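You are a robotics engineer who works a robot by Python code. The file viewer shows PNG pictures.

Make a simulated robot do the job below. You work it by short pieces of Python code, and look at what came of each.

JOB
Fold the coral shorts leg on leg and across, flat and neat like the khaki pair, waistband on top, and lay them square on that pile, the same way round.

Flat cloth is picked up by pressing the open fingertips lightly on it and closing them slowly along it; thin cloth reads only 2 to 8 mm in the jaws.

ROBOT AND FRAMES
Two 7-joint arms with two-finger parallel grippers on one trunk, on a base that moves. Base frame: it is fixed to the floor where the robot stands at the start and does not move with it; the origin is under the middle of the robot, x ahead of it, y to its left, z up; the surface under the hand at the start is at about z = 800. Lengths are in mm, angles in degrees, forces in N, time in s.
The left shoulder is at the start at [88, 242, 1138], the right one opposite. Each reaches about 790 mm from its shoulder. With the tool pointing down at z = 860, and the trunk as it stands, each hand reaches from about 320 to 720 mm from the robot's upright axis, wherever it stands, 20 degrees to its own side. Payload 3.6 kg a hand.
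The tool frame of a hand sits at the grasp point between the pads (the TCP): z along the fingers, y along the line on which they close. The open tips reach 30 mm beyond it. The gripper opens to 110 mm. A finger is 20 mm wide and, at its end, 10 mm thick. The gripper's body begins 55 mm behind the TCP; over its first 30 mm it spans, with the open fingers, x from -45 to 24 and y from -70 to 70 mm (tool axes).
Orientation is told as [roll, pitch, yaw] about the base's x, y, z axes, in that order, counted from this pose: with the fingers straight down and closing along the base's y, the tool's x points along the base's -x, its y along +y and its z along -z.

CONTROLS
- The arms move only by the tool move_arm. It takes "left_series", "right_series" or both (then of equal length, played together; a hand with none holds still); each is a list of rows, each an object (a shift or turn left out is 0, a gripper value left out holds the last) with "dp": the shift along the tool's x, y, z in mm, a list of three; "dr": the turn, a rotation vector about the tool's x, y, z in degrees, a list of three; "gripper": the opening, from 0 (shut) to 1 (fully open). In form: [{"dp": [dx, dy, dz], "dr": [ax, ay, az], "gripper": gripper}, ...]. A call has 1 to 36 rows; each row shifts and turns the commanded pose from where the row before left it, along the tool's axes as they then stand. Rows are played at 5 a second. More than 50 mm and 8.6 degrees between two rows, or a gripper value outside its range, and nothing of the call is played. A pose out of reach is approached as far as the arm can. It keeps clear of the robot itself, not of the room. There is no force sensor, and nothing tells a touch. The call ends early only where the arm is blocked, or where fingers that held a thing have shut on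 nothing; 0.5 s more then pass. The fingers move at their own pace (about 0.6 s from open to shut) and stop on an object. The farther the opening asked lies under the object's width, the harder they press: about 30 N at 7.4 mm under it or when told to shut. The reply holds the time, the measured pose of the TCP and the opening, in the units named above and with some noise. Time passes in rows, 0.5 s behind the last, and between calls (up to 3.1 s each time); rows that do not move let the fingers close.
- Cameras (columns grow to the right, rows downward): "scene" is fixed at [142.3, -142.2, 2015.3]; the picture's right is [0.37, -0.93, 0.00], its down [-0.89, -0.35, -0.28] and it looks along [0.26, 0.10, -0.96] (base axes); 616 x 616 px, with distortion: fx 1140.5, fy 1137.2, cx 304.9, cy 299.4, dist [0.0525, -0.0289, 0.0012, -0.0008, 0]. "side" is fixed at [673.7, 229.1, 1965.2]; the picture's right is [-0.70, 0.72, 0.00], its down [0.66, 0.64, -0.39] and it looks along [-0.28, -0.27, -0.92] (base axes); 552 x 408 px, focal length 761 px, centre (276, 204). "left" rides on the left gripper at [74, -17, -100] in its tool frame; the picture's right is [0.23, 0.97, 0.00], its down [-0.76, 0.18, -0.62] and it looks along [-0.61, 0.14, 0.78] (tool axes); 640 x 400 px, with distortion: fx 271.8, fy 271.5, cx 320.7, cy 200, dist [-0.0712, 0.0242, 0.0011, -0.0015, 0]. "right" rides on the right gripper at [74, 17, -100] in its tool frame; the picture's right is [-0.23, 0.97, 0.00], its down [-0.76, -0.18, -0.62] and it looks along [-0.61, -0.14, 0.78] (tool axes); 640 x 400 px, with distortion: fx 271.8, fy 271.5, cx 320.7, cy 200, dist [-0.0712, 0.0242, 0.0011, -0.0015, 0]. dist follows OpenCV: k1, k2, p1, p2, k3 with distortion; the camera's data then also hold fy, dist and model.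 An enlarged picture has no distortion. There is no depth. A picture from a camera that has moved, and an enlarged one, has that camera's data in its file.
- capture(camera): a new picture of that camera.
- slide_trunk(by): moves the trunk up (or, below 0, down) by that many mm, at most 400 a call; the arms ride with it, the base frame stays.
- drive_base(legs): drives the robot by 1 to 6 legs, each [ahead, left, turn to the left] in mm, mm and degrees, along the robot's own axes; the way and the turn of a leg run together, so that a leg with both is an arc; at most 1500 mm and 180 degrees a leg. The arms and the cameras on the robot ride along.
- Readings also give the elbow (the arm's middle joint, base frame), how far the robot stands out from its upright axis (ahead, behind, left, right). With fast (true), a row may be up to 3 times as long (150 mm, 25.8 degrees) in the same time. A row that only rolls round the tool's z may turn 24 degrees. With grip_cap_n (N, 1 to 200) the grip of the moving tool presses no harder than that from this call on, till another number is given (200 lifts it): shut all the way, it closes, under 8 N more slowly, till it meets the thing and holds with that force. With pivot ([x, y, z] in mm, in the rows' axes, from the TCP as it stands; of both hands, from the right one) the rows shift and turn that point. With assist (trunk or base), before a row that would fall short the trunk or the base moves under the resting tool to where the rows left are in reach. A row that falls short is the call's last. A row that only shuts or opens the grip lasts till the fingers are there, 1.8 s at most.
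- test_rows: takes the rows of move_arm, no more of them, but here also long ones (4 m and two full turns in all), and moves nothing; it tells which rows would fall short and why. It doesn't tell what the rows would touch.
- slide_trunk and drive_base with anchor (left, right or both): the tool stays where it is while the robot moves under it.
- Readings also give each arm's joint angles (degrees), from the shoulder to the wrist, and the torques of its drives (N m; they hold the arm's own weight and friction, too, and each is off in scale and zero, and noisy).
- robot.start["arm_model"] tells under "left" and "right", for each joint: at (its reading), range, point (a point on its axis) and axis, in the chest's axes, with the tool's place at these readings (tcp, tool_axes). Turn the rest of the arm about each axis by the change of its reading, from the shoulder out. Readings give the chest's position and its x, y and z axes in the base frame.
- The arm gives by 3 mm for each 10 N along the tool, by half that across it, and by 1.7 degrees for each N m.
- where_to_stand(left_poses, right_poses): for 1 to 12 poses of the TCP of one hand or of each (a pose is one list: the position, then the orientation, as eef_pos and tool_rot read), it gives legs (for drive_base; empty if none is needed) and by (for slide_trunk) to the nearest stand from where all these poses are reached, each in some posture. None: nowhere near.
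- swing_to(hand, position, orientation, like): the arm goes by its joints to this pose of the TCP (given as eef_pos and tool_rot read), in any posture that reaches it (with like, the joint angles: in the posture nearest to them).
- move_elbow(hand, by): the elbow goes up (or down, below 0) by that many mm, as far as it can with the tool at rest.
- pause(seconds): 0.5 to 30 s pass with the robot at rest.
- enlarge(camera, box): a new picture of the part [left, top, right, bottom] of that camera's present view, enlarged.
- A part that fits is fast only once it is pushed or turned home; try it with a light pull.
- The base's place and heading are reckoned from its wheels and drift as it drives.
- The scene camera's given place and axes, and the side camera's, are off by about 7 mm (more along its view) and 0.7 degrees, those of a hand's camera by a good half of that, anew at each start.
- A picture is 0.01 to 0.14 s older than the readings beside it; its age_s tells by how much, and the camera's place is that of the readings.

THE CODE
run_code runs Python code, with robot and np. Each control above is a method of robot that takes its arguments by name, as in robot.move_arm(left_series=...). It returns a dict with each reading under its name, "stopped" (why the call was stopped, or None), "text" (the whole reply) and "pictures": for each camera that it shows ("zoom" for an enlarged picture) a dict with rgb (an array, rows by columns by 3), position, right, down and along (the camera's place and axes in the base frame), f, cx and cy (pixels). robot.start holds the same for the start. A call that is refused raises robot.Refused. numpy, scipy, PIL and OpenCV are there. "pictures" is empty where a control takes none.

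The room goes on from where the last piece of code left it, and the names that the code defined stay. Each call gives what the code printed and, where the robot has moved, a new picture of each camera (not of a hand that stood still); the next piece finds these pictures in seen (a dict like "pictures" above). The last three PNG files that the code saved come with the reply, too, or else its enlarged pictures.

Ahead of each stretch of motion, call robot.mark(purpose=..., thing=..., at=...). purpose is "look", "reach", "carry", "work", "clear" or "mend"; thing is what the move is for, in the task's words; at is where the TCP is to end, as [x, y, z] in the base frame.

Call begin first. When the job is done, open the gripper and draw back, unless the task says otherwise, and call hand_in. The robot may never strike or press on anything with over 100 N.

Request:
begin()

```text
The code runs in /workdir/runs/start0.
t: 0.0
left_eef_pos: [458.9, 126.9, 1160.0]
left_tool_rot: [0.3, 0.3, 0.1]
left_grip_width: 110.0
left_joint angles: [137.9, 30.4, -99.5, 96.7, 162.8, -118.9, 105.8]
left_joint torques: [13.08, -1.15, 5.96, -4.05, 0.0, 0.0, 0.03]
left_elbow: [317.9, 375.0, 1304.9]
right_eef_pos: [344.2, -221.1, 1173.7]
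right_tool_rot: [0.3, 0.2, 0.4]
right_grip_width: 110.0
right_joint angles: [132.6, 53.6, -78.3, 122.2, -106.5, 140.3, -157.3]
right_joint torques: [9.84, -3.13, 4.78, -3.72, -0.06, 0.01, -0.06]
right_elbow: [261.8, -476.0, 1252.2]
trunk travel left (down, up): [-255.0, 508.0]
robot x, y, heading: [3.0, 2.4, 0.0]
stands out: [510.0, 270.0, 440.0, 540.0]
chest position: [69.5, -0.2, 1141.6]
chest axes: [[0.9815, 0.0, -0.1914], [0.0, 1.0, 0.0001], [0.1914, -0.0001, 0.9815]]
at 0 s; pictures: scene, right, left, side
```

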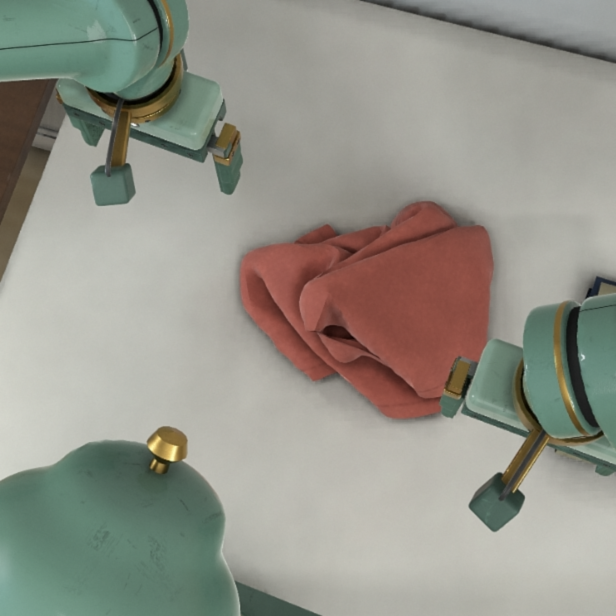

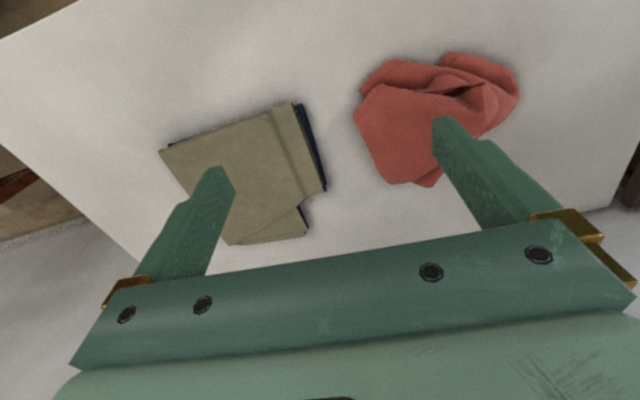

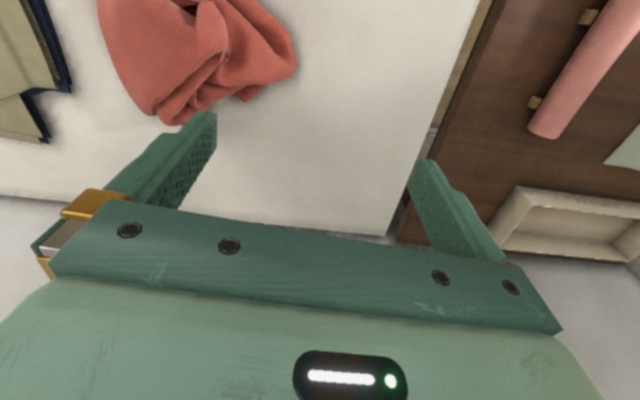

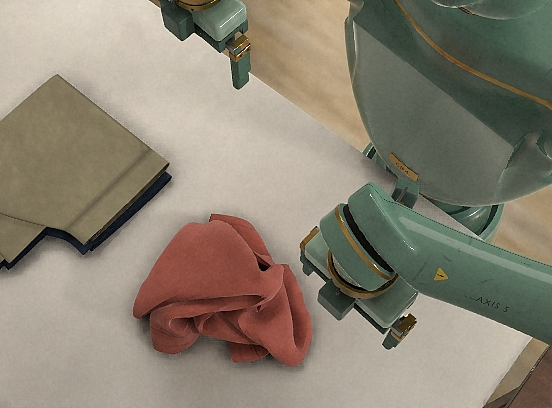

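```python
import os, json
print(os.getcwd())
print(robot.start.keys())
for k,v in robot.start.items():
    if k not in('pictures','text'): print(k, v)
for c,p in robot.start['pictures'].items():
    print(c,{k:(v if k!='rgb' else v.shape) for k,v in p.items()})
a=robot.enlarge(camera='scene', box=[220,170,520,470])
b=robot.enlarge(camera='side', box=[110,180,340,400])
c=robot.enlarge(camera='side', box=[0,60,220,280])
print({k:(v if k!='rgb' else v.shape) for k,v in a['pictures']['zoom'].items()})
```

```text
/workdir/runs/start0
dict_keys(['stopped', 'text', 't', 'left_eef_pos', 'left_tool_rot', 'left_grip_width', 'left_joint angles', 'left_joint torques', 'left_elbow', 'right_eef_pos', 'right_tool_rot', 'right_grip_width', 'right_joint angles', 'right_joint torques', 'right_elbow', 'trunk travel left (down, up)', 'robot x, y, heading', 'stands out', 'chest position', 'chest axes', 'pictures', 'arm_model'])
stopped None
t 0.0
left_eef_pos [458.9, 126.9, 1160.0]
left_tool_rot [0.3, 0.3, 0.1]
left_grip_width 110.0
left_joint angles [137.9, 30.4, -99.5, 96.7, 162.8, -118.9, 105.8]
left_joint torques [13.08, -1.15, 5.96, -4.05, 0.0, 0.0, 0.03]
left_elbow [317.9, 375.0, 1304.9]
right_eef_pos [344.2, -221.1, 1173.7]
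right_tool_rot [0.3, 0.2, 0.4]
right_grip_width 110.0
right_joint angles [132.6, 53.6, -78.3, 122.2, -106.5, 140.3, -157.3]
right_joint torques [9.84, -3.13, 4.78, -3.72, -0.06, 0.01, -0.06]
right_elbow [261.8, -476.0, 1252.2]
trunk travel left (down, up) [-255.0, 508.0]
robot x, y, heading [3.0, 2.4, 0.0]
stands out [510.0, 270.0, 440.0, 540.0]
chest position [69.5, -0.2, 1141.6]
chest axes [[0.9815, 0.0, -0.1914], [0.0, 1.0, 0.0001], [0.1914, -0.0001, 0.9815]]
arm_model {'left': {'at': [137.86, 30.37, -99.51, 96.71, 162.83, -118.9, 105.79], 'range': [[-66.0, 170.0], [-23.0, 147.0], [-147.0, 147.0], [2.0, 144.0], [-164.0, 164.0], [-164.0, 164.0], [-172.0, 172.0]], 'point': [[19.3, 173.7, 0.2], [19.3, 241.8, 0.2], [73.5, 289.1, 60.1], [213.2, 374.7, 207.4], [267.0, 303.1, 243.7], [342.7, 126.0, 279.4], [352.9, 126.3, 225.4]], 'axis': [[0.0, -1.0, 0.0001], [-0.7419, 0.0, 0.6705], [-0.5785, -0.5056, -0.6401], [0.6757, 0.1425, -0.7232], [-0.3861, 0.9042, -0.1826], [-0.9127, 0.2315, 0.3368], [-0.1869, -0.0055, 0.9824]], 'slides': [False, False, False, False, False, False, False], 'tcp': [378.2, 127.1, 92.8], 'tool_axes': [[-0.9824, -0.0017, -0.1869], [-0.0027, 1.0, 0.0051], [0.1869, 0.0055, -0.9824]]}, 'right': {'at': [132.55, 53.64, -78.26, 122.17, -106.49, 140.32, -157.33], 'range': [[-66.0, 170.0], [-23.0, 147.0], [-147.0, 147.0], [2.0, 144.0], [-164.0, 164.0], [-164.0, 164.0], [-172.0, 172.0]], 'point': [[19.3, -173.6, 0.2], [19.3, -241.6, 0.2], [60.2, -317.0, 37.7], [168.4, -476.0, 145.3], [199.2, -402.0, 199.4], [227.1, -221.8, 270.8], [237.5, -221.6, 216.8]], 'axis': [[0.0, -1.0, 0.0001], [0.6767, 0.0, -0.7363], [0.4365, -0.8053, 0.4012], [-0.7832, -0.1206, 0.61], [0.1424, 0.9202, 0.3647], [-0.2388, 0.7992, -0.5516], [0.1892, 0.0046, -0.9819]], 'slides': [False, False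, False, False, False, False, False], 'tcp': [263.0, -220.9, 84.3], 'tool_axes': [[-0.9819, -0.0065, -0.1892], [-0.0072, 1.0, 0.0033], [0.1892, 0.0046, -0.9819]]}}
scene {'position': array([ 142.3, -142.2, 2015.3]), 'right': array([ 0.3655, -0.9308,  0.    ]), 'down': array([-0.8942, -0.3511, -0.2779]), 'along': array([ 0.2587,  0.1016, -0.9606]), 'f': 1140.5, 'cx': 304.9, 'cy': 299.4, 'fy': 1137.2, 'dist': array([ 0.0525, -0.0289,  0.0012, -0.0008,  0.    ]), 'model': 'radial', 'age_s': 0.095, 'rgb': (616, 616, 3)}
right {'position': array([ 270.2, -204.7, 1274.3]), 'right': array([0.2217, 0.9751, 0.0041]), 'down': array([ 0.7638, -0.1762,  0.621 ]), 'along': array([ 0.6063, -0.1346, -0.7838]), 'f': 271.8, 'cx': 320.7, 'cy': 200.0, 'fy': 271.5, 'dist': array([-0.0712,  0.0242,  0.0011, -0.0015,  0.    ]), 'model': 'radial', 'age_s': 0.095, 'rgb': (400, 640, 3)}
left {'position': array([ 385.6,  108.6, 1261. ]), 'right': array([-0.2277,  0.9737,  0.0062]), 'down': array([0.7642, 0.1748, 0.6209]), 'along': array([ 0.6035,  0.1461, -0.7838]), 'f': 271.8, 'cx': 320.7, 'cy': 200.0, 'fy': 271.5, 'dist': array([-0.0712,  0.0242,  0.0011, -0.0015,  0.    ]), 'model': 'radial', 'age_s': 0.103, 'rgb': (400, 640, 3)}
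side {'position': array([ 673.7,  229.1, 1965.2]), 'right': array([-0.6989,  0.7152,  0.    ]), 'down': array([ 0.6578,  0.6428, -0.3925]), 'along': array([-0.2807, -0.2743, -0.9197]), 'f': 761.3, 'cx': 276.0, 'cy': 204.0, 'age_s': 0.115, 'rgb': (408, 552, 3)}
{'position': array([ 142.3, -142.2, 2015.3]), 'right': array([ 0.3655, -0.9308,  0.    ]), 'down': array([-0.8942, -0.3511, -0.2779]), 'along': array([ 0.2587,  0.1016, -0.9606]), 'f': 2337.1, 'cx': 174.8, 'cy': 265.9, 'age_s': 0.095, 'rgb': (616, 616, 3)}
at 0 s; pictures: 002_zoom.png, 003_zoom.png, 004_zoom.png
```

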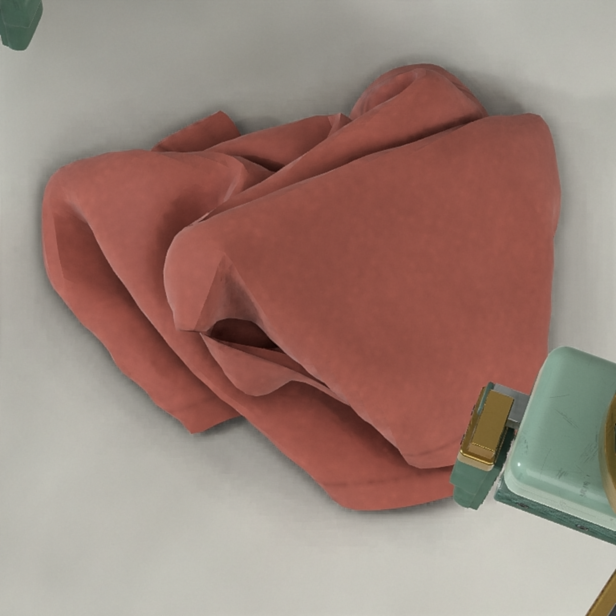

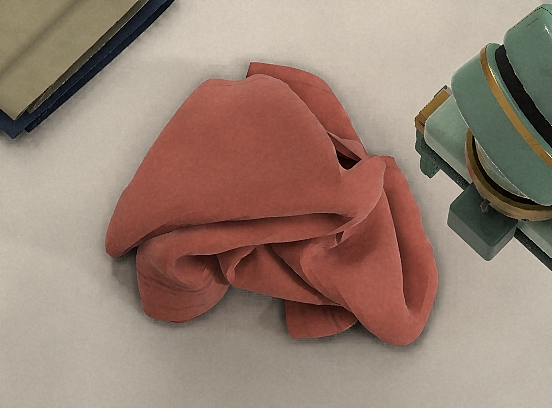

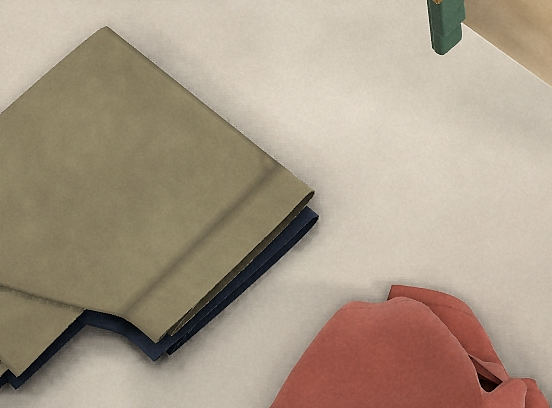

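```python
import cv2
from PIL import Image
from scipy.spatial.transform import Rotation as R
def proj(p, P):
    P=np.atleast_2d(np.array(P,float)); d=P-p['position']
    x=d@p['right']; y=d@p['down']; z=d@p['along']
    x=x/z; y=y/z
    if 'dist' in p and p['dist'] is not None:
        k1,k2,p1,p2,k3=p['dist']; r2=x*x+y*y; rad=1+k1*r2+k2*r2*r2+k3*r2**3
        x,y=x*rad+2*p1*x*y+p2*(r2+2*x*x), y*rad+p1*(r2+2*y*y)+2*p2*x*y
    out=np.stack([p['f']*x+p['cx'], p.get('fy',p['f'])*y+p['cy']],1)
    out[z<=0]=-1e4
    return out
def ray(p,uv):
    K=np.array([[p['f'],0,p['cx']],[0,p.get('fy',p['f']),p['cy']],[0,0,1]],float)
    D=np.array(p['dist'],float) if p.get('dist') is not None else np.zeros(5)
    xy=cv2.undistortPointsIter(np.array(uv,float).reshape(-1,1,2),K,D,None,None,(3,50,1e-9)).reshape(-1,2)
    d=xy[:,:1]*p['right']+xy[:,1:]*p['down']+p['along']
    return d/np.linalg.norm(d,axis=1,keepdims=True)
def onz(p,uv,z=800):
    d=ray(p,uv); t=(z-p['position'][2])/d[:,2]
    return p['position']+d*t[:,None]
def tri(obs):
    A=np.zeros((3,3)); b=np.zeros(3)
    for p,uv in obs:
        d=ray(p,uv)[0]; M=np.eye(3)-np.outer(d,d); A+=M; b+=M@p['position']
    X=np.linalg.solve(A,b)
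    err=[np.linalg.norm(np.cross(ray(p,uv)[0],X-p['position'])) for p,uv in obs]
    return X.round(1),np.round(err,1)
def ortho(p,xr=(150,900),yr=(-650,550),z=800,s=1.0,grid=50):
    # up = +x, left = +y
    xs=np.arange(xr[1],xr[0],-1/s); ys=np.arange(yr[1],yr[0],-1/s)
    Y,X=np.meshgrid(ys,xs)
    uv=proj(p,np.stack([X.ravel(),Y.ravel(),np.full(X.size,z)],1)).reshape(*X.shape,2).astype(np.float32)
    im=cv2.remap(np.ascontiguousarray(p['rgb']),uv[...,0],uv[...,1],cv2.INTER_CUBIC)
    if grid:
        ov=im.copy()
        for x in range(int(np.ceil(xr[0]/grid)*grid),int(xr[1])+1,grid):
            r=int((xr[1]-x)*s); cv2.line(ov,(0,r),(im.shape[1],r),(0,0,255) if x%100==0 else (120,120,255),1)
        for y in range(int(np.ceil(yr[0]/grid)*grid),int(yr[1])+1,grid):
            c=int((yr[1]-y)*s); cv2.line(ov,(c,0),(c,im.shape[0]),(0,0,255) if y%100==0 else (120,120,255),1)
        im=cv2.addWeighted(ov,0.25,im,0.75,0)
        for x in range(int(np.ceil(xr[0]/100)*100),int(xr[1])+1,100):
            cv2.putText(im,str(x),(2,int((xr[1]-x)*s)-2),0,0.45,(255,255,0),1)
        for y in range(int(np.ceil(yr[0]/100)*100),int(yr[1])+1,100):
            cv2.putText(im,str(y),(int((yr[1]-y)*s)+2,12),0,0.45,(255,255,0),1)
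    return im
def save(im,n): Image.fromarray(im).save(n)
S0=robot.start['pictures']
save(ortho(S0['scene'],xr=(100,950),yr=(-750,550),s=0.9),'o_scene.png')
save(ortho(S0['side'],xr=(100,950),yr=(-750,550),s=0.9),'o_side.png')
save(ortho(S0['right'],xr=(100,950),yr=(-750,550),s=0.9),'o_right.png')
```

```text
at 0 s; pictures: o_scene.png, o_side.png, o_right.png
```

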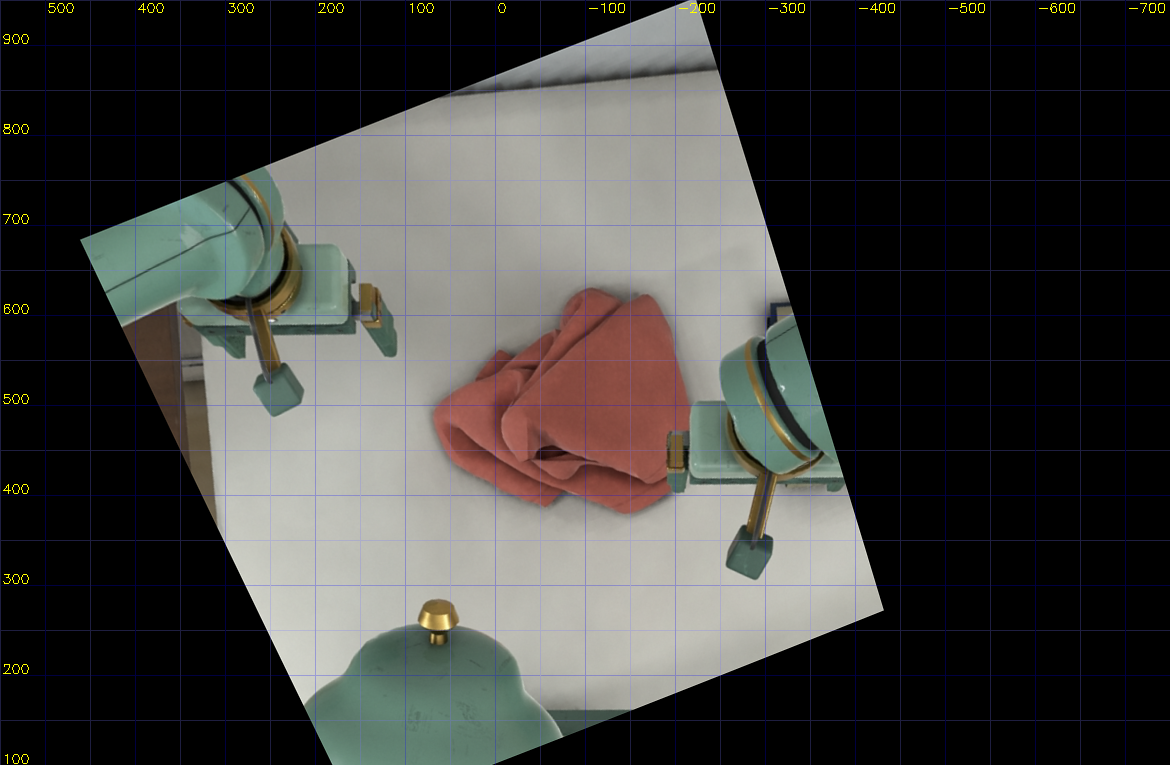

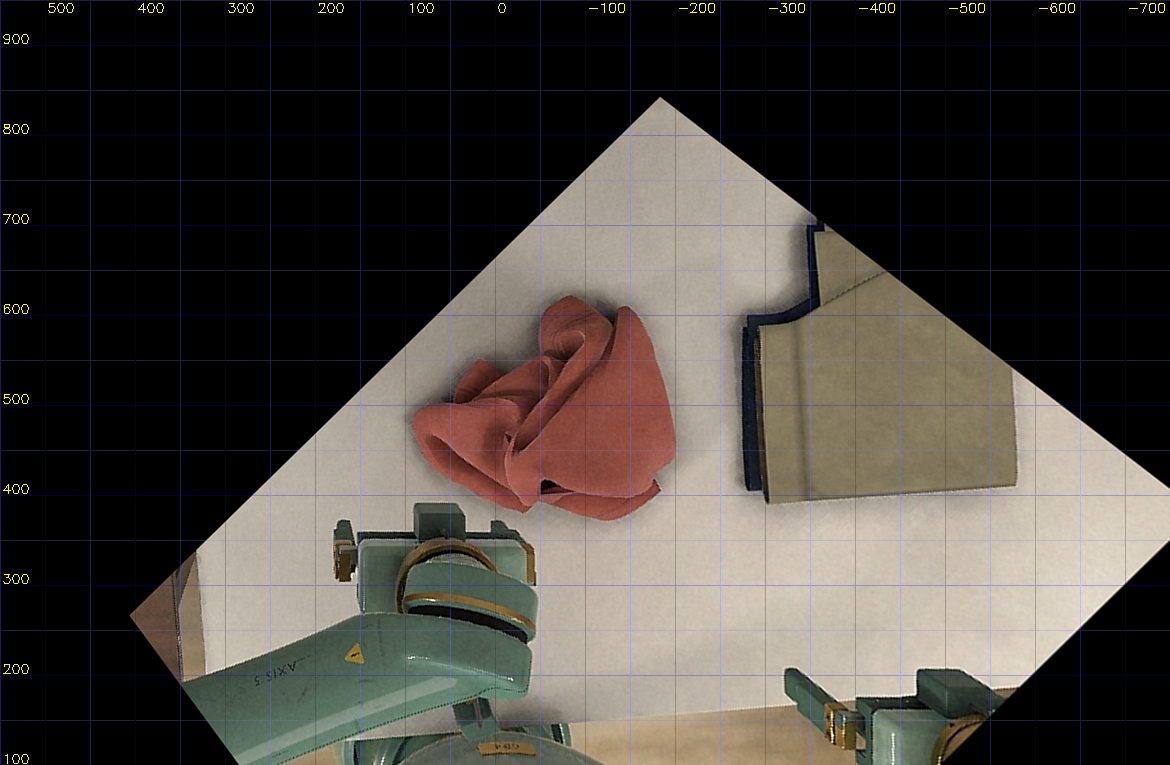

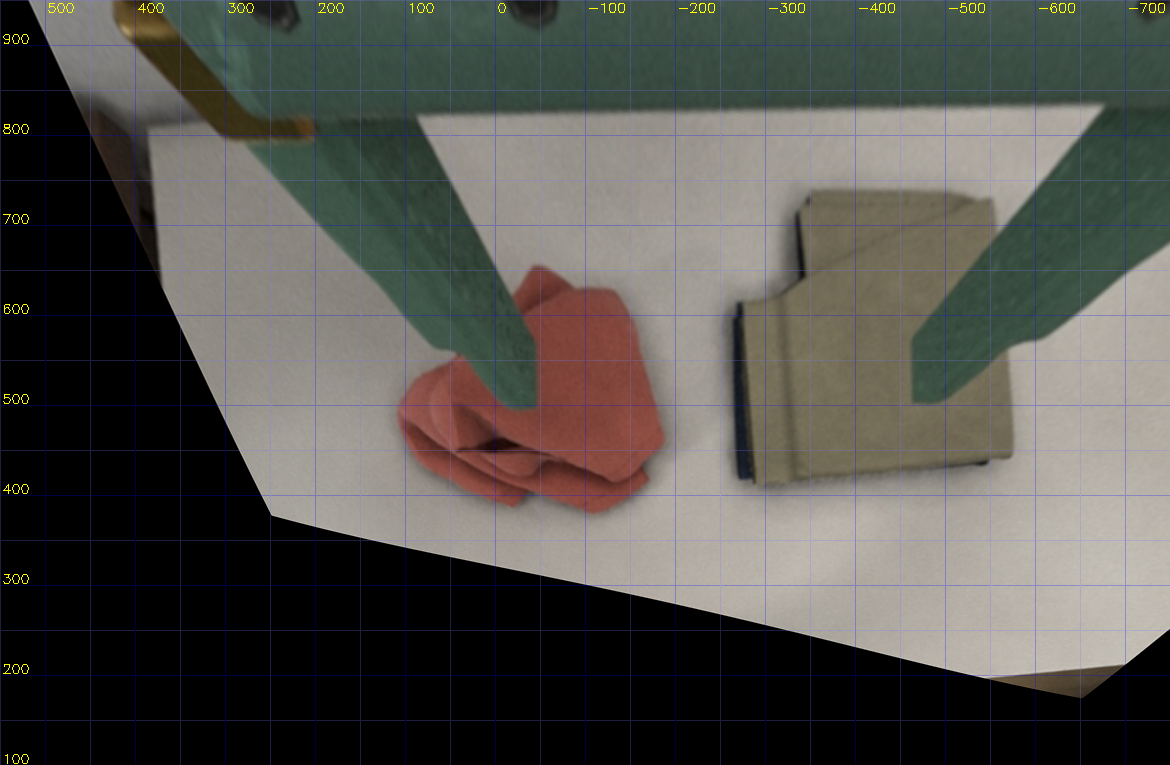

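```python
a=robot.enlarge(camera='right', box=[140,80,350,260])
b=robot.enlarge(camera='right', box=[340,40,540,200])
c=robot.enlarge(camera='left', box=[0,0,310,160])
```

```text
at 0 s; pictures: 005_zoom.png, 006_zoom.png, 007_zoom.png
```

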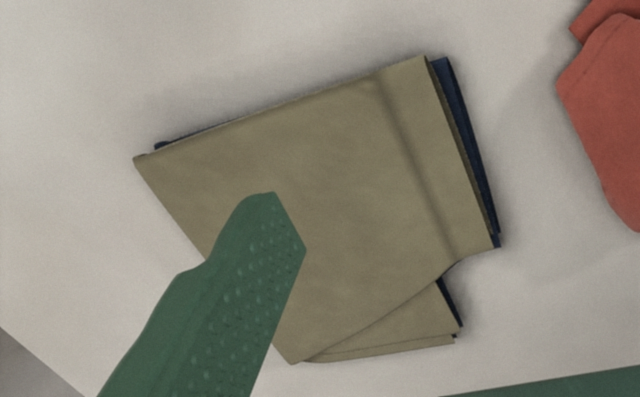

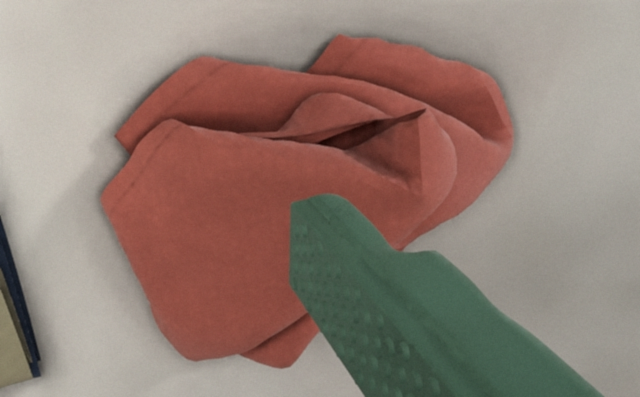

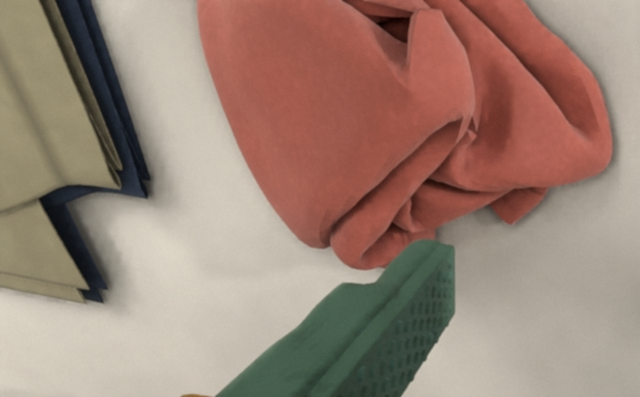

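```python
a=robot.enlarge(camera='side', box=[130,280,230,360])
b=robot.enlarge(camera='side', box=[210,290,320,375])
c=robot.enlarge(camera='side', box=[190,205,310,300])
```

```text
at 0 s; pictures: 008_zoom.png, 009_zoom.png, 010_zoom.png
```

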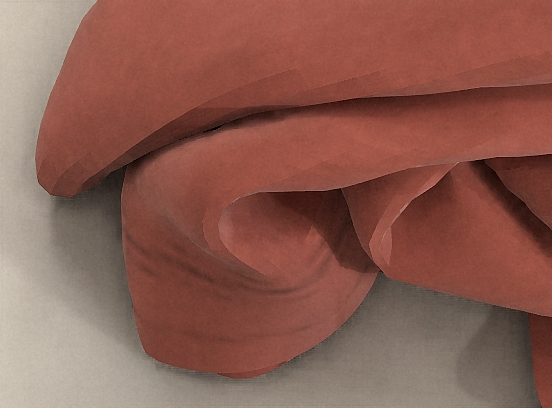

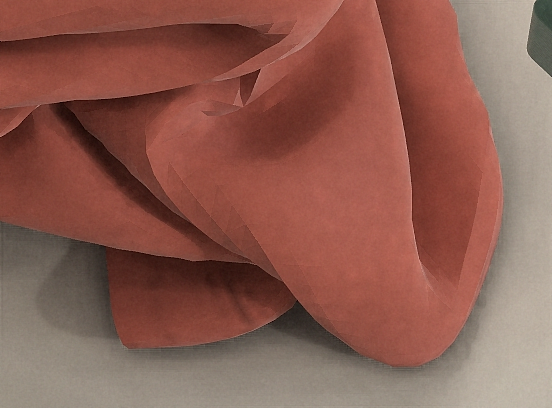

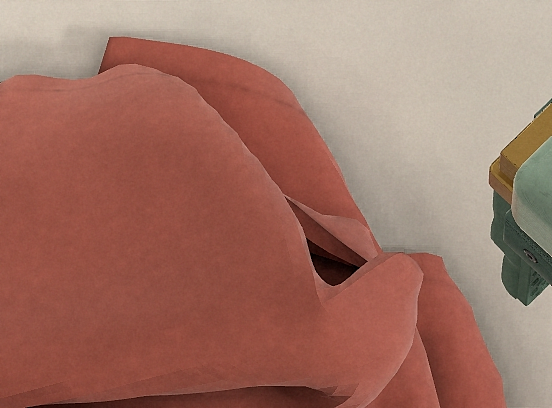

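```python
a=robot.enlarge(camera='scene', box=[280,290,460,430])
b=robot.enlarge(camera='scene', box=[235,215,395,385])
c=robot.enlarge(camera='scene', box=[350,190,500,300])
```

```text
at 0 s; pictures: 011_zoom.png, 012_zoom.png, 013_zoom.png
```

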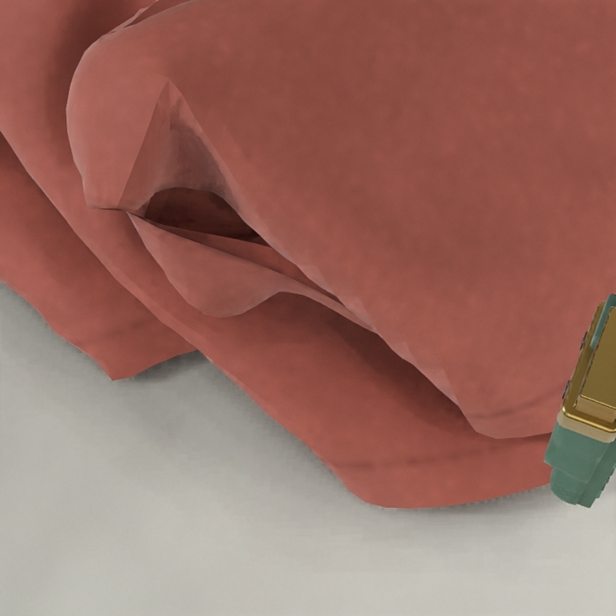

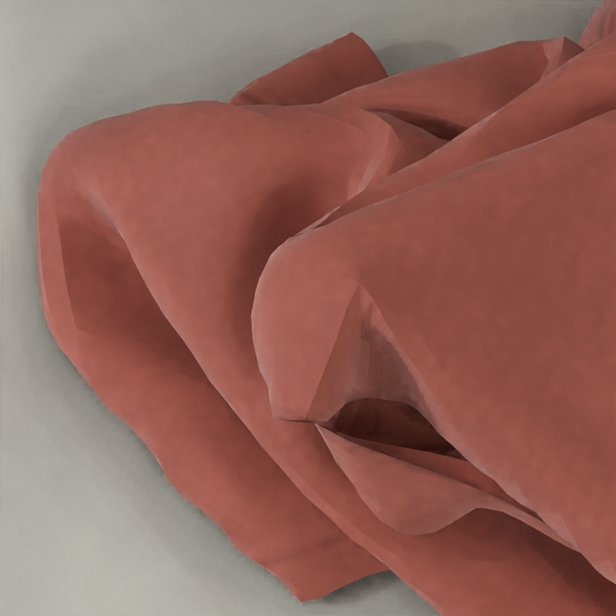

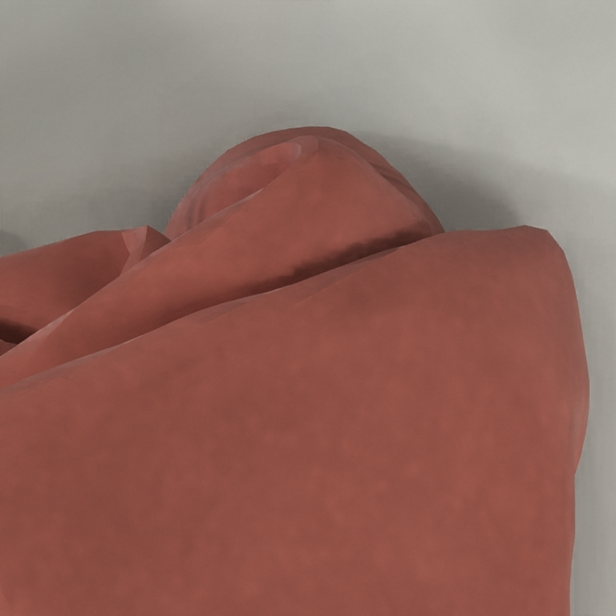

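```python
def enh(rgb,k=3.0,sig=12,den=1.2):
    g=rgb.astype(np.float32)
    g=cv2.GaussianBlur(g,(0,0),den)
    l=np.log(g.mean(2)+5); b=cv2.GaussianBlur(l,(0,0),sig)
    o=np.exp(k*np.clip(l-b,-0.25,0.25))[...,None]*g*1.3
    return np.clip(o,0,255).astype(np.uint8)
def zoom(cam,box): return robot.enlarge(camera=cam,box=[int(v) for v in box])['pictures']['zoom']
z1=zoom('side',[135,295,225,362]); z2=zoom('side',[205,315,295,382]); z3=zoom('side',[125,205,325,375])
save(cv2.resize(enh(z1['rgb']),None,fx=1.6,fy=1.6),'a.png');save(cv2.resize(enh(z2['rgb']),None,fx=1.6,fy=1.6),'b.png');save(cv2.resize(enh(z3['rgb'],k=2,sig=6,den=0.8),None,fx=2,fy=2),'c.png')
```

```text
at 0 s; pictures: a.png, b.png, c.png
```

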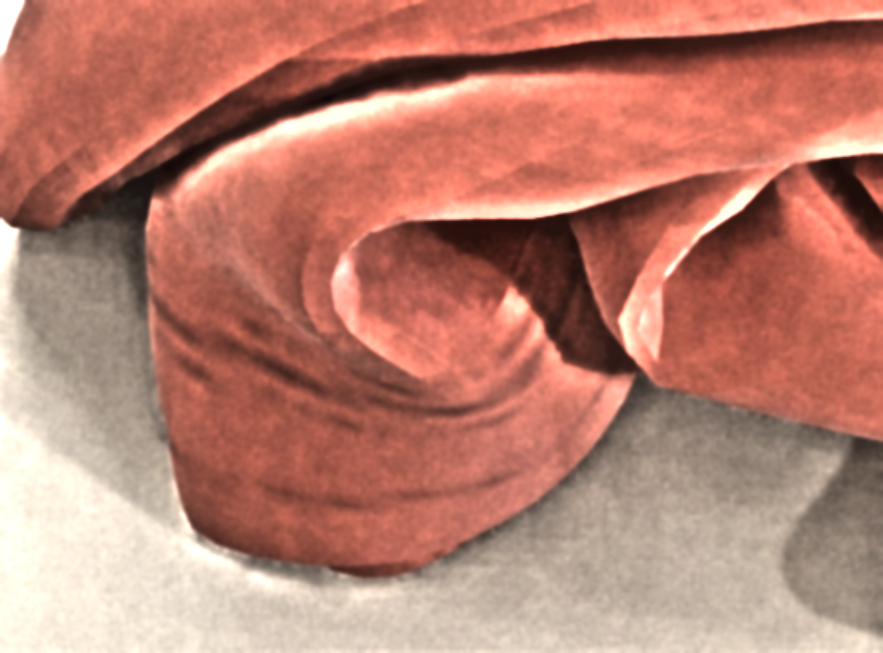

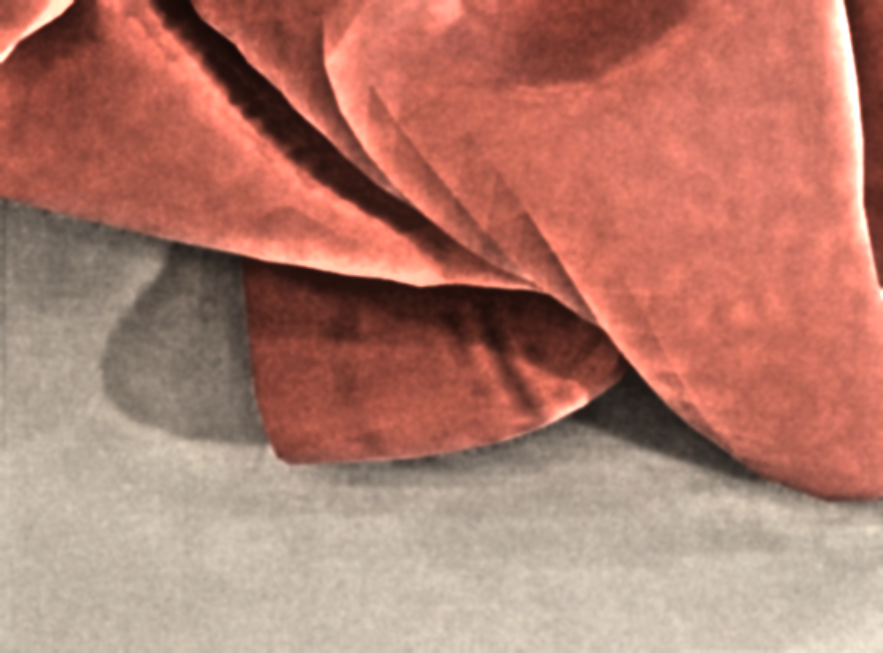

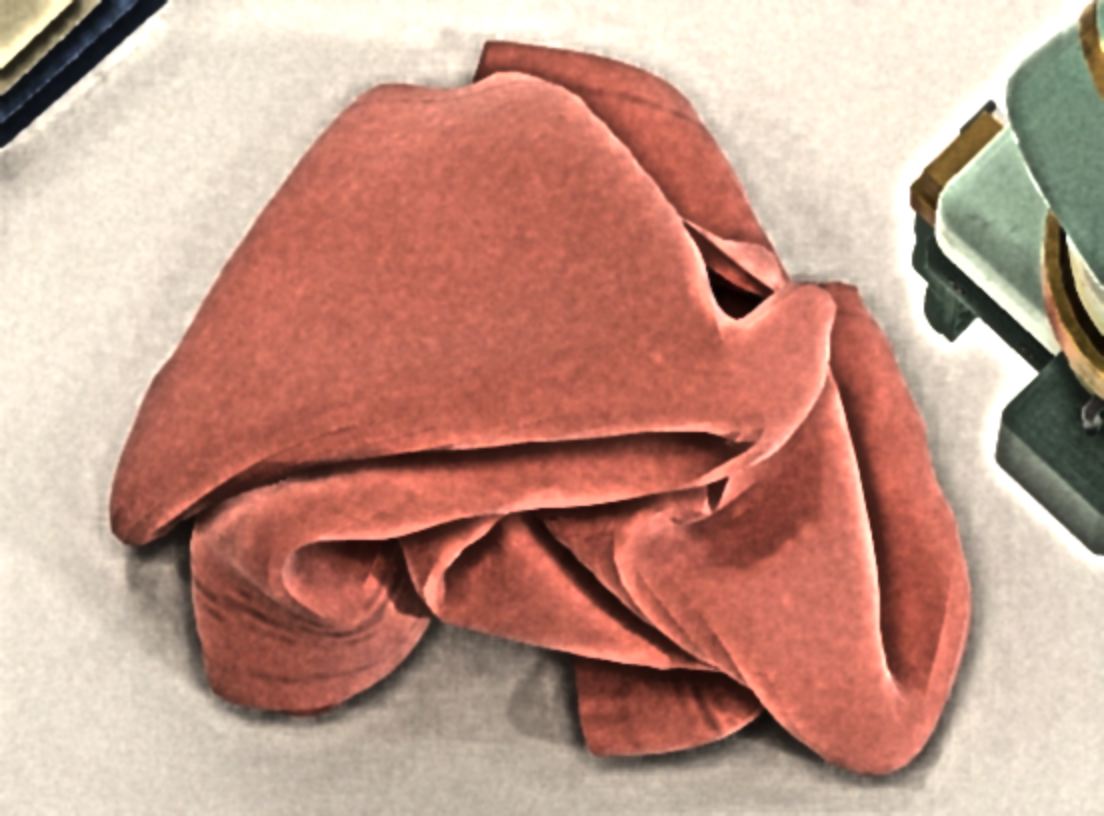

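```python
Zs=zoom('scene',[220,170,520,470]); Zd=zoom('side',[110,180,340,400]); Zp=zoom('side',[0,60,220,280])
Zr1=zoom('right',[140,80,350,260]); Zr2=zoom('right',[340,40,540,200]); Zl=zoom('left',[0,0,310,160])
print('W1',tri([(Zs,(221,111)),(Zd,(289,337)),(Zl,(511,223))]))
print('H3',tri([(Zs,(193,433)),(Zr2,(338,36))]), tri([(Zs,(193,433)),(Zr2,(338,36)),(Zd,(393,157))]))
print('H2',tri([(Zd,(250,63)),(Zr2,(116,135))]))
print('peak',tri([(Zs,(178,328)),(Zr2,(429,108)),(Zl,(438,10)),(Zd,(382,158))]))
print('pile near waist',tri([(Zp,(314,191)),(Zr1,(424,56))]))
print('pile near fold',tri([(Zp,(106,27)),(Zr1,(133,158))]))
print('pile far waist',tri([(Zp,(160,341)),(Zr1,(493,248)),(Zl,(118,188))]))
print('pile hem',tri([(Zp,(17,376)),(Zr1,(459,333)),(Zl,(84,288))]))
for c in ['left','right']:
    print(c, S0[c]['position'])
print('W1 z800',onz(Zs,(221,111)),onz(Zd,(289,337)),onz(Zl,(511,223)))
print('H3 z800',onz(Zs,(193,433)),onz(Zr2,(338,36)))
print('waist far right', onz(Zd,(146,313)), onz(Zd,(180,322)), tri([(Zd,(180,322)),(Zs,(420,65))]))
save(np.zeros((8,8,3),np.uint8),'a.png')
```

```text
W1 (array([560.7,  10.3, 790.9]), array([14.8, 10.2, 10.6]))
H3 (array([361.7, -64.2, 915.3]), array([2.2, 2.2])) (array([383.7, -37.2, 817.3]), array([20.3, 10.8, 10.5]))
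H2 (array([ 411. , -172.8,  825.1]), array([1.5, 1.5]))
peak (array([414. , -16. , 896.1]), array([20.9, 10.9, 11.1,  3. ]))
pile near waist (array([ 400.9, -281.3,  842.9]), array([0.7, 0.7]))
pile near fold (array([ 424.3, -536.4,  851.6]), array([3.1, 3.1]))
pile far waist (array([ 589.9, -270.2,  833. ]), array([5.4, 1.6, 5.5]))
pile hem (array([ 692.7, -332.4,  830.7]), array([5.7, 3.4, 5.6]))
left [ 385.6  108.6 1261. ]
right [ 270.2 -204.7 1274.3]
W1 z800 [[561.7580186   -4.86613009 800.        ]] [[552.60395256  16.70439776 800.        ]] [[562.05351508  21.48166561 800.        ]]
H3 z800 [[387.24171246 -56.36627872 800.        ]] [[388.11547434 -18.90402548 800.        ]]
waist far right [[621.63773457 -82.40855915 800.        ]] [[606.99696269 -56.70574223 800.        ]] (array([617.9, -78.8, 790.7]), array([22.5, 22.5]))
at 0 s; pictures: a.png
```

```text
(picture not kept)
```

```python
from scipy.optimize import least_squares
from scipy.spatial.transform import Slerp
from scipy.interpolate import CubicSpline, PchipInterpolator
R0=np.diag([-1.,1,-1])
def rot(rpy): return R.from_euler('xyz',rpy,degrees=True).as_matrix()@R0
def rpy(M): return R.from_matrix(M@R0.T).as_euler('xyz',degrees=True)
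def ori(yaw,tilt=0,az=0):
    # yaw about vertical, then fingers tilted by tilt toward azimuth az (deg)
    ax=np.array([np.sin(np.radians(az)),-np.cos(np.radians(az)),0])
    return R.from_rotvec(ax*np.radians(tilt)).as_matrix()@rot([0,0,yaw])
AM=robot.start['arm_model']
def fk(h,q,st,full=False):
    m=AM[h]; Rm=np.eye(3); t=np.zeros(3); pts=[]
    for i in range(7):
        a=np.array(m['axis'][i]); a=a/np.linalg.norm(a); p=np.array(m['point'][i])
        pts.append(Rm@p+t)
        Ri=R.from_rotvec(a*np.radians(q[i]-m['at'][i])).as_matrix()
        t=Rm@(p-Ri@p)+t; Rm=Rm@Ri
    C=np.array(st['chest axes']).T; c=np.array(st['chest position'])
    P=C@(Rm@np.array(m['tcp'])+t)+c; M=C@Rm@np.array(m['tool_axes']).T
    if full: return P,M,np.array([C@p+c for p in pts])
    return P,M
def ik(h,P,M,st,q0,w=0.02):
    rg=np.array(AM[h]['range']); q0=np.clip(q0,rg[:,0]+1.1,rg[:,1]-1.1)
    def f(q):
        p,m=fk(h,q,st); return np.r_[p-P, 200*R.from_matrix(m@M.T).as_rotvec(), w*(q-q0)]
    s=least_squares(f,q0,bounds=(rg[:,0]+1,rg[:,1]-1),max_nfev=60)
    return s.x, np.linalg.norm(s.fun[:6])
ST=robot.start
for h in ['left','right']:
    P,M,pts=fk(h,ST[h+'_joint angles'],ST,True); print(P.round(1),rpy(M).round(1),pts.round(0))
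print(ori(0,20,0)[:,2])
CMD={h:(np.array(ST[h+'_eef_pos'],float),rot(ST[h+'_tool_rot']),1.0) for h in ['left','right']}
def rows_from(start,poses):
    P,M=start[0],start[1]; rows=[]
    for p,m,g in poses:
        rows.append({'dp':(M.T@(p-P)).tolist(),'dr':np.degrees(R.from_matrix(M.T@m).as_rotvec()).tolist(),'gripper':float(np.clip(g,0,1))}); P,M=p,m
    return rows
def line(a,b,n):
    sl=Slerp([0,1],R.from_matrix([a[1],b[1]]))
    return [(a[0]+(b[0]-a[0])*t, sl(t).as_matrix(), a[2]+(b[2]-a[2])*t) for t in np.arange(1,n+1)/n]
def test(h,poses,start=None):
    r=robot.test_rows(**{h+'_series':rows_from(start or CMD[h],poses)}); return r['text']
for yaw in [-90,-34,11,56,90]:
    print('L',yaw,test('left',[(np.array([550,20,832.]),ori(yaw),.3)]))
for yaw in [-90,-41,4,49,90]:
    print('R',yaw,test('right',[(np.array([398,-28,832.]),ori(yaw),.3)]))
```

```text
[ 458.6  127.1 1160.7] [0.3 0.2 0.1] [[  88.  173. 1138.]
 [  88.  242. 1138.]
 [ 153.  289. 1187.]
 [ 318.  375. 1305.]
 [ 378.  303. 1330.]
 [ 459.  126. 1351.]
 [ 459.  126. 1296.]]
[ 343.7 -221.  1174. ] [0.2 0.1 0.4] [[  88. -174. 1138.]
 [  88. -242. 1138.]
 [ 136. -317. 1167.]
 [ 263. -476. 1252.]
 [ 303. -402. 1299.]
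 [ 344. -222. 1364.]
 [ 344. -222. 1309.]]
[ 0.34202014  0.         -0.93969262]
L -90 every row is in reach
L -34 every row is in reach
L 11 every row is in reach
L 56 every row is in reach
L 90 every row is in reach
R -90 every row is in reach
R -41 every row is in reach
R 4 every row is in reach
R 49 every row is in reach
R 90 right hand would fall short: row 1 (row 1: joint 7 at its end (1 is at the shoulder); short by 100.0 mm and 23.0 degrees; another posture of the arm reaches the last pose; with assist the robot looks for a place from which the rows are in reach)
at 0 s; pictures: scene, side
```

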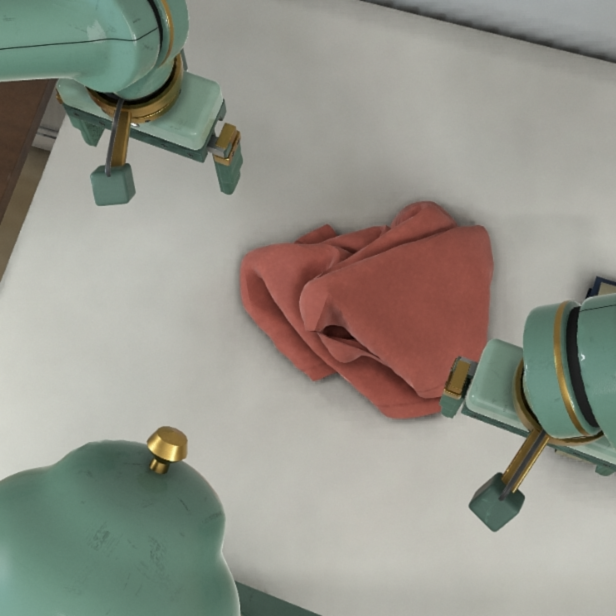

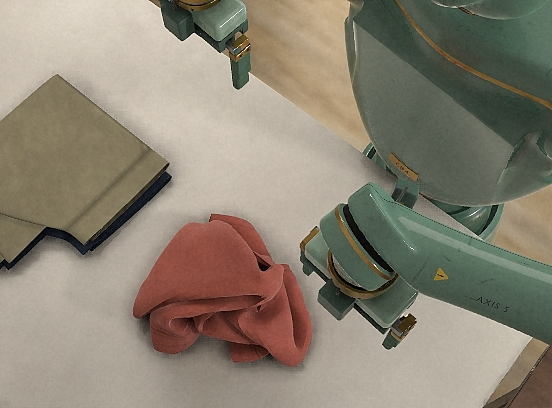

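```python
def pose(p,M,g): return (np.array(p,float),M,float(g))
def path(start,wps,n=None,v=42,w=7.8,ease=True,dense=400):
    """smooth path from start through wps (pose tuples); returns list of poses, one for each row"""
    W=[start]+list(wps); P=np.array([x[0] for x in W]); G=np.array([x[2] for x in W])
    Rs=R.from_matrix([x[1] for x in W])
    ang=np.degrees((Rs[:-1].inv()*Rs[1:]).magnitude())
    seg=np.maximum(np.maximum(np.linalg.norm(np.diff(P,axis=0),axis=1)/v,ang/w),1e-3)
    s=np.r_[0,np.cumsum(seg)]
    fp=PchipInterpolator(s,P) if len(W)>2 else (lambda t:P[0]+(P[1]-P[0])*(np.array(t)[:,None]/s[-1]))
    sl=Slerp(s,Rs)
    def make(n):
        u=np.arange(1,n+1)
        if ease and n>=4:
            wt=np.minimum(1,np.minimum(u-0.25,n+0.75-u)/2.0); t=np.cumsum(wt)/wt.sum()
        else: t=u/n
        t=np.clip(t*s[-1],0,s[-1])
        return [(p,m,g) for p,m,g in zip(fp(t),sl(t).as_matrix(),np.interp(t,s,G))]
    if n: return make(n)
    n=max(1,int(np.ceil(s[-1])))
    while True:
        o=make(n); r=rows_from(start,o)
        if max(np.linalg.norm(x['dp']) for x in r)<=min(v*1.15,49.5) and max(np.linalg.norm(x['dr']) for x in r)<=8.5: return o
        n+=1
def both(wl,wr,**k):
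    n=k.pop('n',None) or max(len(path(CMD['left'],wl,**k)),len(path(CMD['right'],wr,**k)))
    return path(CMD['left'],wl,n=n,**k),path(CMD['right'],wr,n=n,**k)
LOG=[]
def report(r):
    global ST
    ST=r; LOG.append(r)
    print('t',r['t'],'stopped',r['stopped'])
    for h in ['left','right']:
        if h+'_eef_pos' in r:
            print(h,r[h+'_eef_pos'],r[h+'_tool_rot'],'grip',r[h+'_grip_width'],'| cmd',CMD[h][0].round(1),rpy(CMD[h][1]).round(1),'q',r[h+'_joint angles'],'tq',r[h+'_joint torques'])
    print('chest',r['chest position'],r['robot x, y, heading'],r['trunk travel left (down, up)'])
def resync(r,hs=('left','right')):
    for h in hs: CMD[h]=(np.array(r[h+'_eef_pos'],float),rot(r[h+'_tool_rot']),CMD[h][2])
def go(L=None,Rr=None,quiet=False,**k):
    a={}
    if L: a['left_series']=rows_from(CMD['left'],L)
    if Rr: a['right_series']=rows_from(CMD['right'],Rr)
    r=robot.move_arm(**a,**k)
    if L: CMD['left']=L[-1]
    if Rr: CMD['right']=Rr[-1]
    report(r)
    if r['stopped'] or 'short' in r['text']: print(r['text'])
    return r
def test2(L=None,Rr=None,**k):
    a={}
    if L: a['left_series']=rows_from(CMD['left'],L)
    if Rr: a['right_series']=rows_from(CMD['right'],Rr)
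    return robot.test_rows(**a,**k)['text']
def hold(p,n,g=None): return [(p[0],p[1],p[2] if g is None else g)]*n
L,Rr=both([pose([562,95,985],ori(-60),0.36)],[pose([388,-28,935],ori(-90),0.36)])
print(len(L),test2(L,Rr))
robot.mark(purpose='reach',thing='coral shorts: hem corner and waistband corner',at=[388,-28,832])
r=go(L,Rr)
print(r['text'])
```

```text
13 every row is in reach
t 4.0 stopped None
left [561.6, 94.8, 985.9] [0.1, 0.2, -60.1] grip 39.1 | cmd [562.  95. 985.] [  0.   0. -60.] q [100.6, 20.7, -82.1, 80.2, 129.6, -120.9, 40.7] tq [16.77, -0.85, 6.75, -0.54, 0.01, -0.01, 0.04]
right [388.5, -28.0, 935.1] [0.1, 0.0, -90.0] grip 39.1 | cmd [388. -28. 935.] [  0.   0. -90.] q [89.8, 18.7, -81.1, 116.1, -140.3, 123.4, -36.9] tq [14.11, -0.24, 6.72, 0.14, -0.09, -0.02, -0.06]
chest [69.5, 0.0, 1141.1] [3.0, 2.4, 0.0] [-255.0, 508.0]
t: 4.0
left_eef_pos: [561.6, 94.8, 985.9]
left_tool_rot: [0.1, 0.2, -60.1]
left_grip_width: 39.1
left_joint angles: [100.6, 20.7, -82.1, 80.2, 129.6, -120.9, 40.7]
left_joint torques: [16.77, -0.85, 6.75, -0.54, 0.01, -0.01, 0.04]
left_elbow: [391.0, 325.1, 1139.0]
right_eef_pos: [388.5, -28.0, 935.1]
right_tool_rot: [0.1, 0.0, -90.0]
right_grip_width: 39.1
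right_joint angles: [89.8, 18.7, -81.1, 116.1, -140.3, 123.4, -36.9]
right_joint torques: [14.11, -0.24, 6.72, 0.14, -0.09, -0.02, -0.06]
right_elbow: [388.2, -314.2, 1082.9]
left joints allow a turn about the tool's z of: [240.0, -170.0]
right joints allow a turn about the tool's z of: [220.0, -150.0]
trunk travel left (down, up): [-255.0, 508.0]
robot x, y, heading: [3.0, 2.4, 0.0]
stands out: [620.0, 270.0, 400.0, 370.0]
chest position: [69.5, 0.0, 1141.1]
chest axes: [[0.9814, 0.0, -0.1921], [0.0, 1.0, 0.0], [0.1921, 0.0, 0.9814]]
at 4 s; pictures: scene, right, left, side
```

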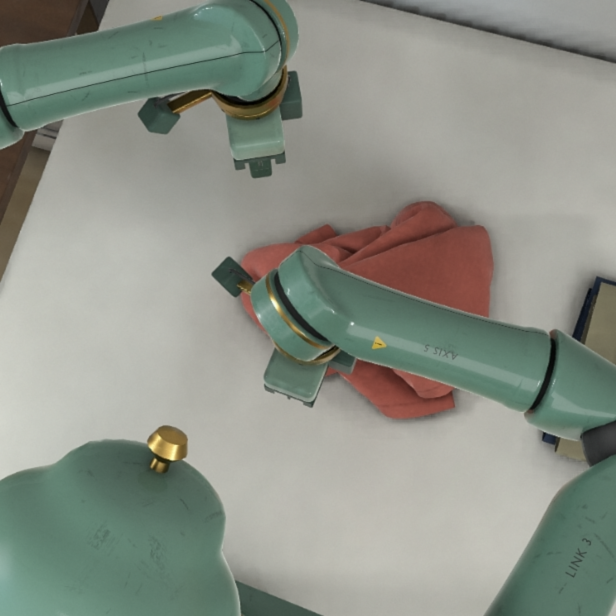

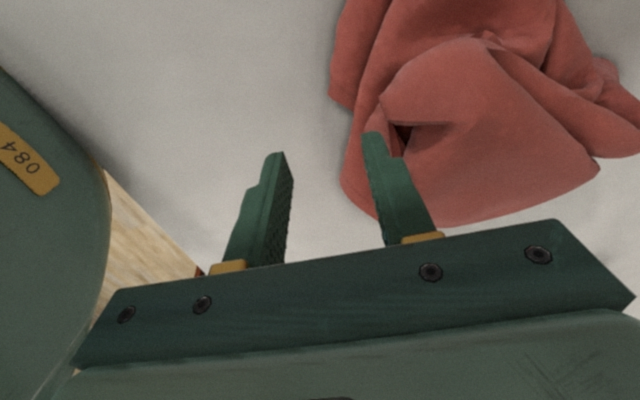

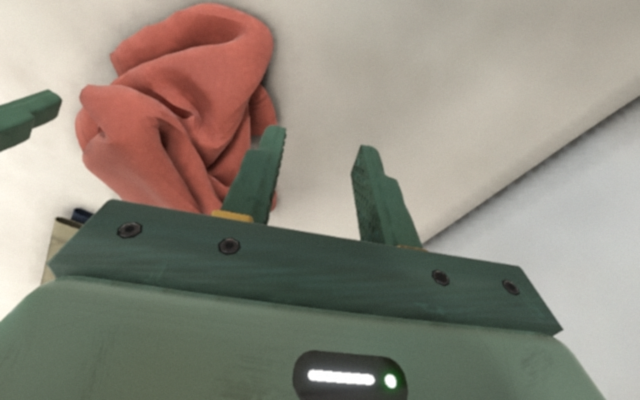

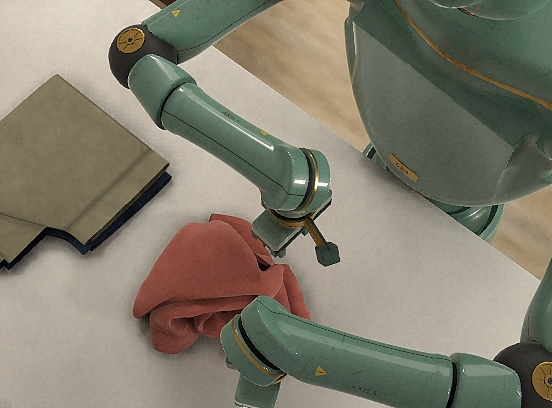

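```python
S1=dict(seen)
Z1r=zoom('right',[290,0,500,150]); Z1l=zoom('left',[190,40,350,180]); Z1l2=zoom('left',[60,0,300,200])
```

```text
at 4 s; pictures: 037_zoom.png, 038_zoom.png, 039_zoom.png
```

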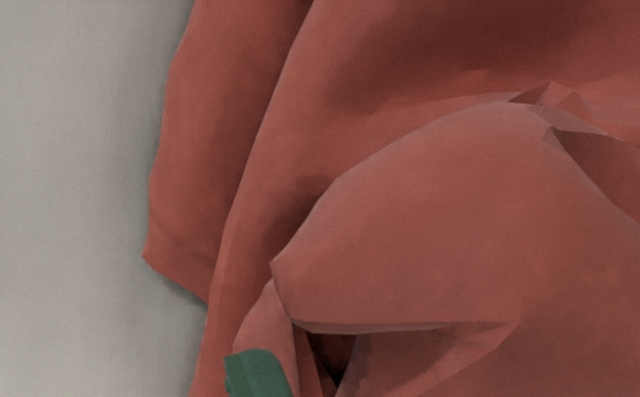

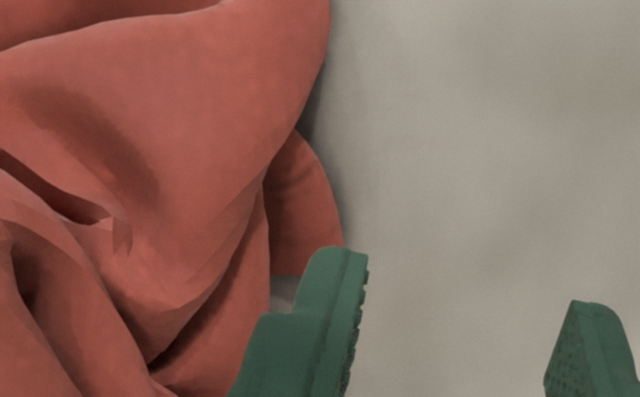

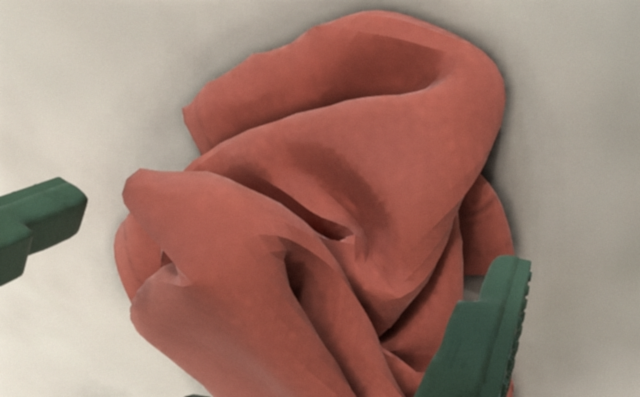

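```python
print('H3',tri([(Z1r,(141,257)),(Z1l2,(183,110)),(Zr2,(338,36))]))
print('H3 rr',tri([(Z1r,(141,257)),(Zr2,(338,36))]))
print('H3 rl',tri([(Z1r,(141,257)),(Z1l2,(183,110))]))
print('peak',tri([(Z1r,(271,263)),(Z1l2,(140,169)),(Zr2,(429,108))]))
for z in (800,805,810):
    print(z,onz(Z1r,(141,257),z).round(1),onz(Z1l2,(183,110),z).round(1),onz(Zr2,(338,36),z).round(1),'| W1',onz(Zl,(511,223),z).round(1),onz(Z1l,[(272,276),(303,276),(343,245),(297,131)],z).round(1).tolist())
a=ortho(S1['right'],xr=(330,650),yr=(-200,150),z=803,s=2.5,grid=25); b=ortho(S1['left'],xr=(330,650),yr=(-200,150),z=803,s=2.5,grid=25); c=ortho(S0['left'],xr=(330,650),yr=(-200,150),z=803,s=2.5,grid=25)
save(a,'a.png');save(b,'b.png');save(c,'c.png')
```

```text
H3 (array([391.4, -22.3, 802.7]), array([3.7, 1.3, 4.6]))
H3 rr (array([390.6, -22.4, 805.2]), array([4., 4.]))
H3 rl (array([393.2, -23.9, 801.6]), array([1.5, 1.5]))
peak (array([420.9,  -2.6, 888.8]), array([5.3, 1.9, 6.1]))
800 [[394.  -25.7 800. ]] [[391.8 -23.6 800. ]] [[388.1 -18.9 800. ]] | W1 [[562.1  21.5 800. ]] [[543.8, -2.7, 800.0], [553.3, 6.1, 800.0], [557.3, 28.2, 800.0], [518.1, 51.8, 800.0]]
805 [[394.3 -24.1 805. ]] [[393.8 -20.6 805. ]] [[386.9 -20.9 805. ]] | W1 [[560.1  22.4 805. ]] [[543.2, -0.1, 805.0], [552.5, 8.6, 805.0], [556.5, 30.3, 805.0], [518.0, 53.5, 805.0]]
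810 [[394.5 -22.6 810. ]] [[395.9 -17.6 810. ]] [[385.6 -22.8 810. ]] | W1 [[558.2  23.4 810. ]] [[542.6, 2.6, 810.0], [551.8, 11.1, 810.0], [555.6, 32.4, 810.0], [517.9, 55.2, 810.0]]
at 4 s; pictures: a.png, b.png, c.png
```

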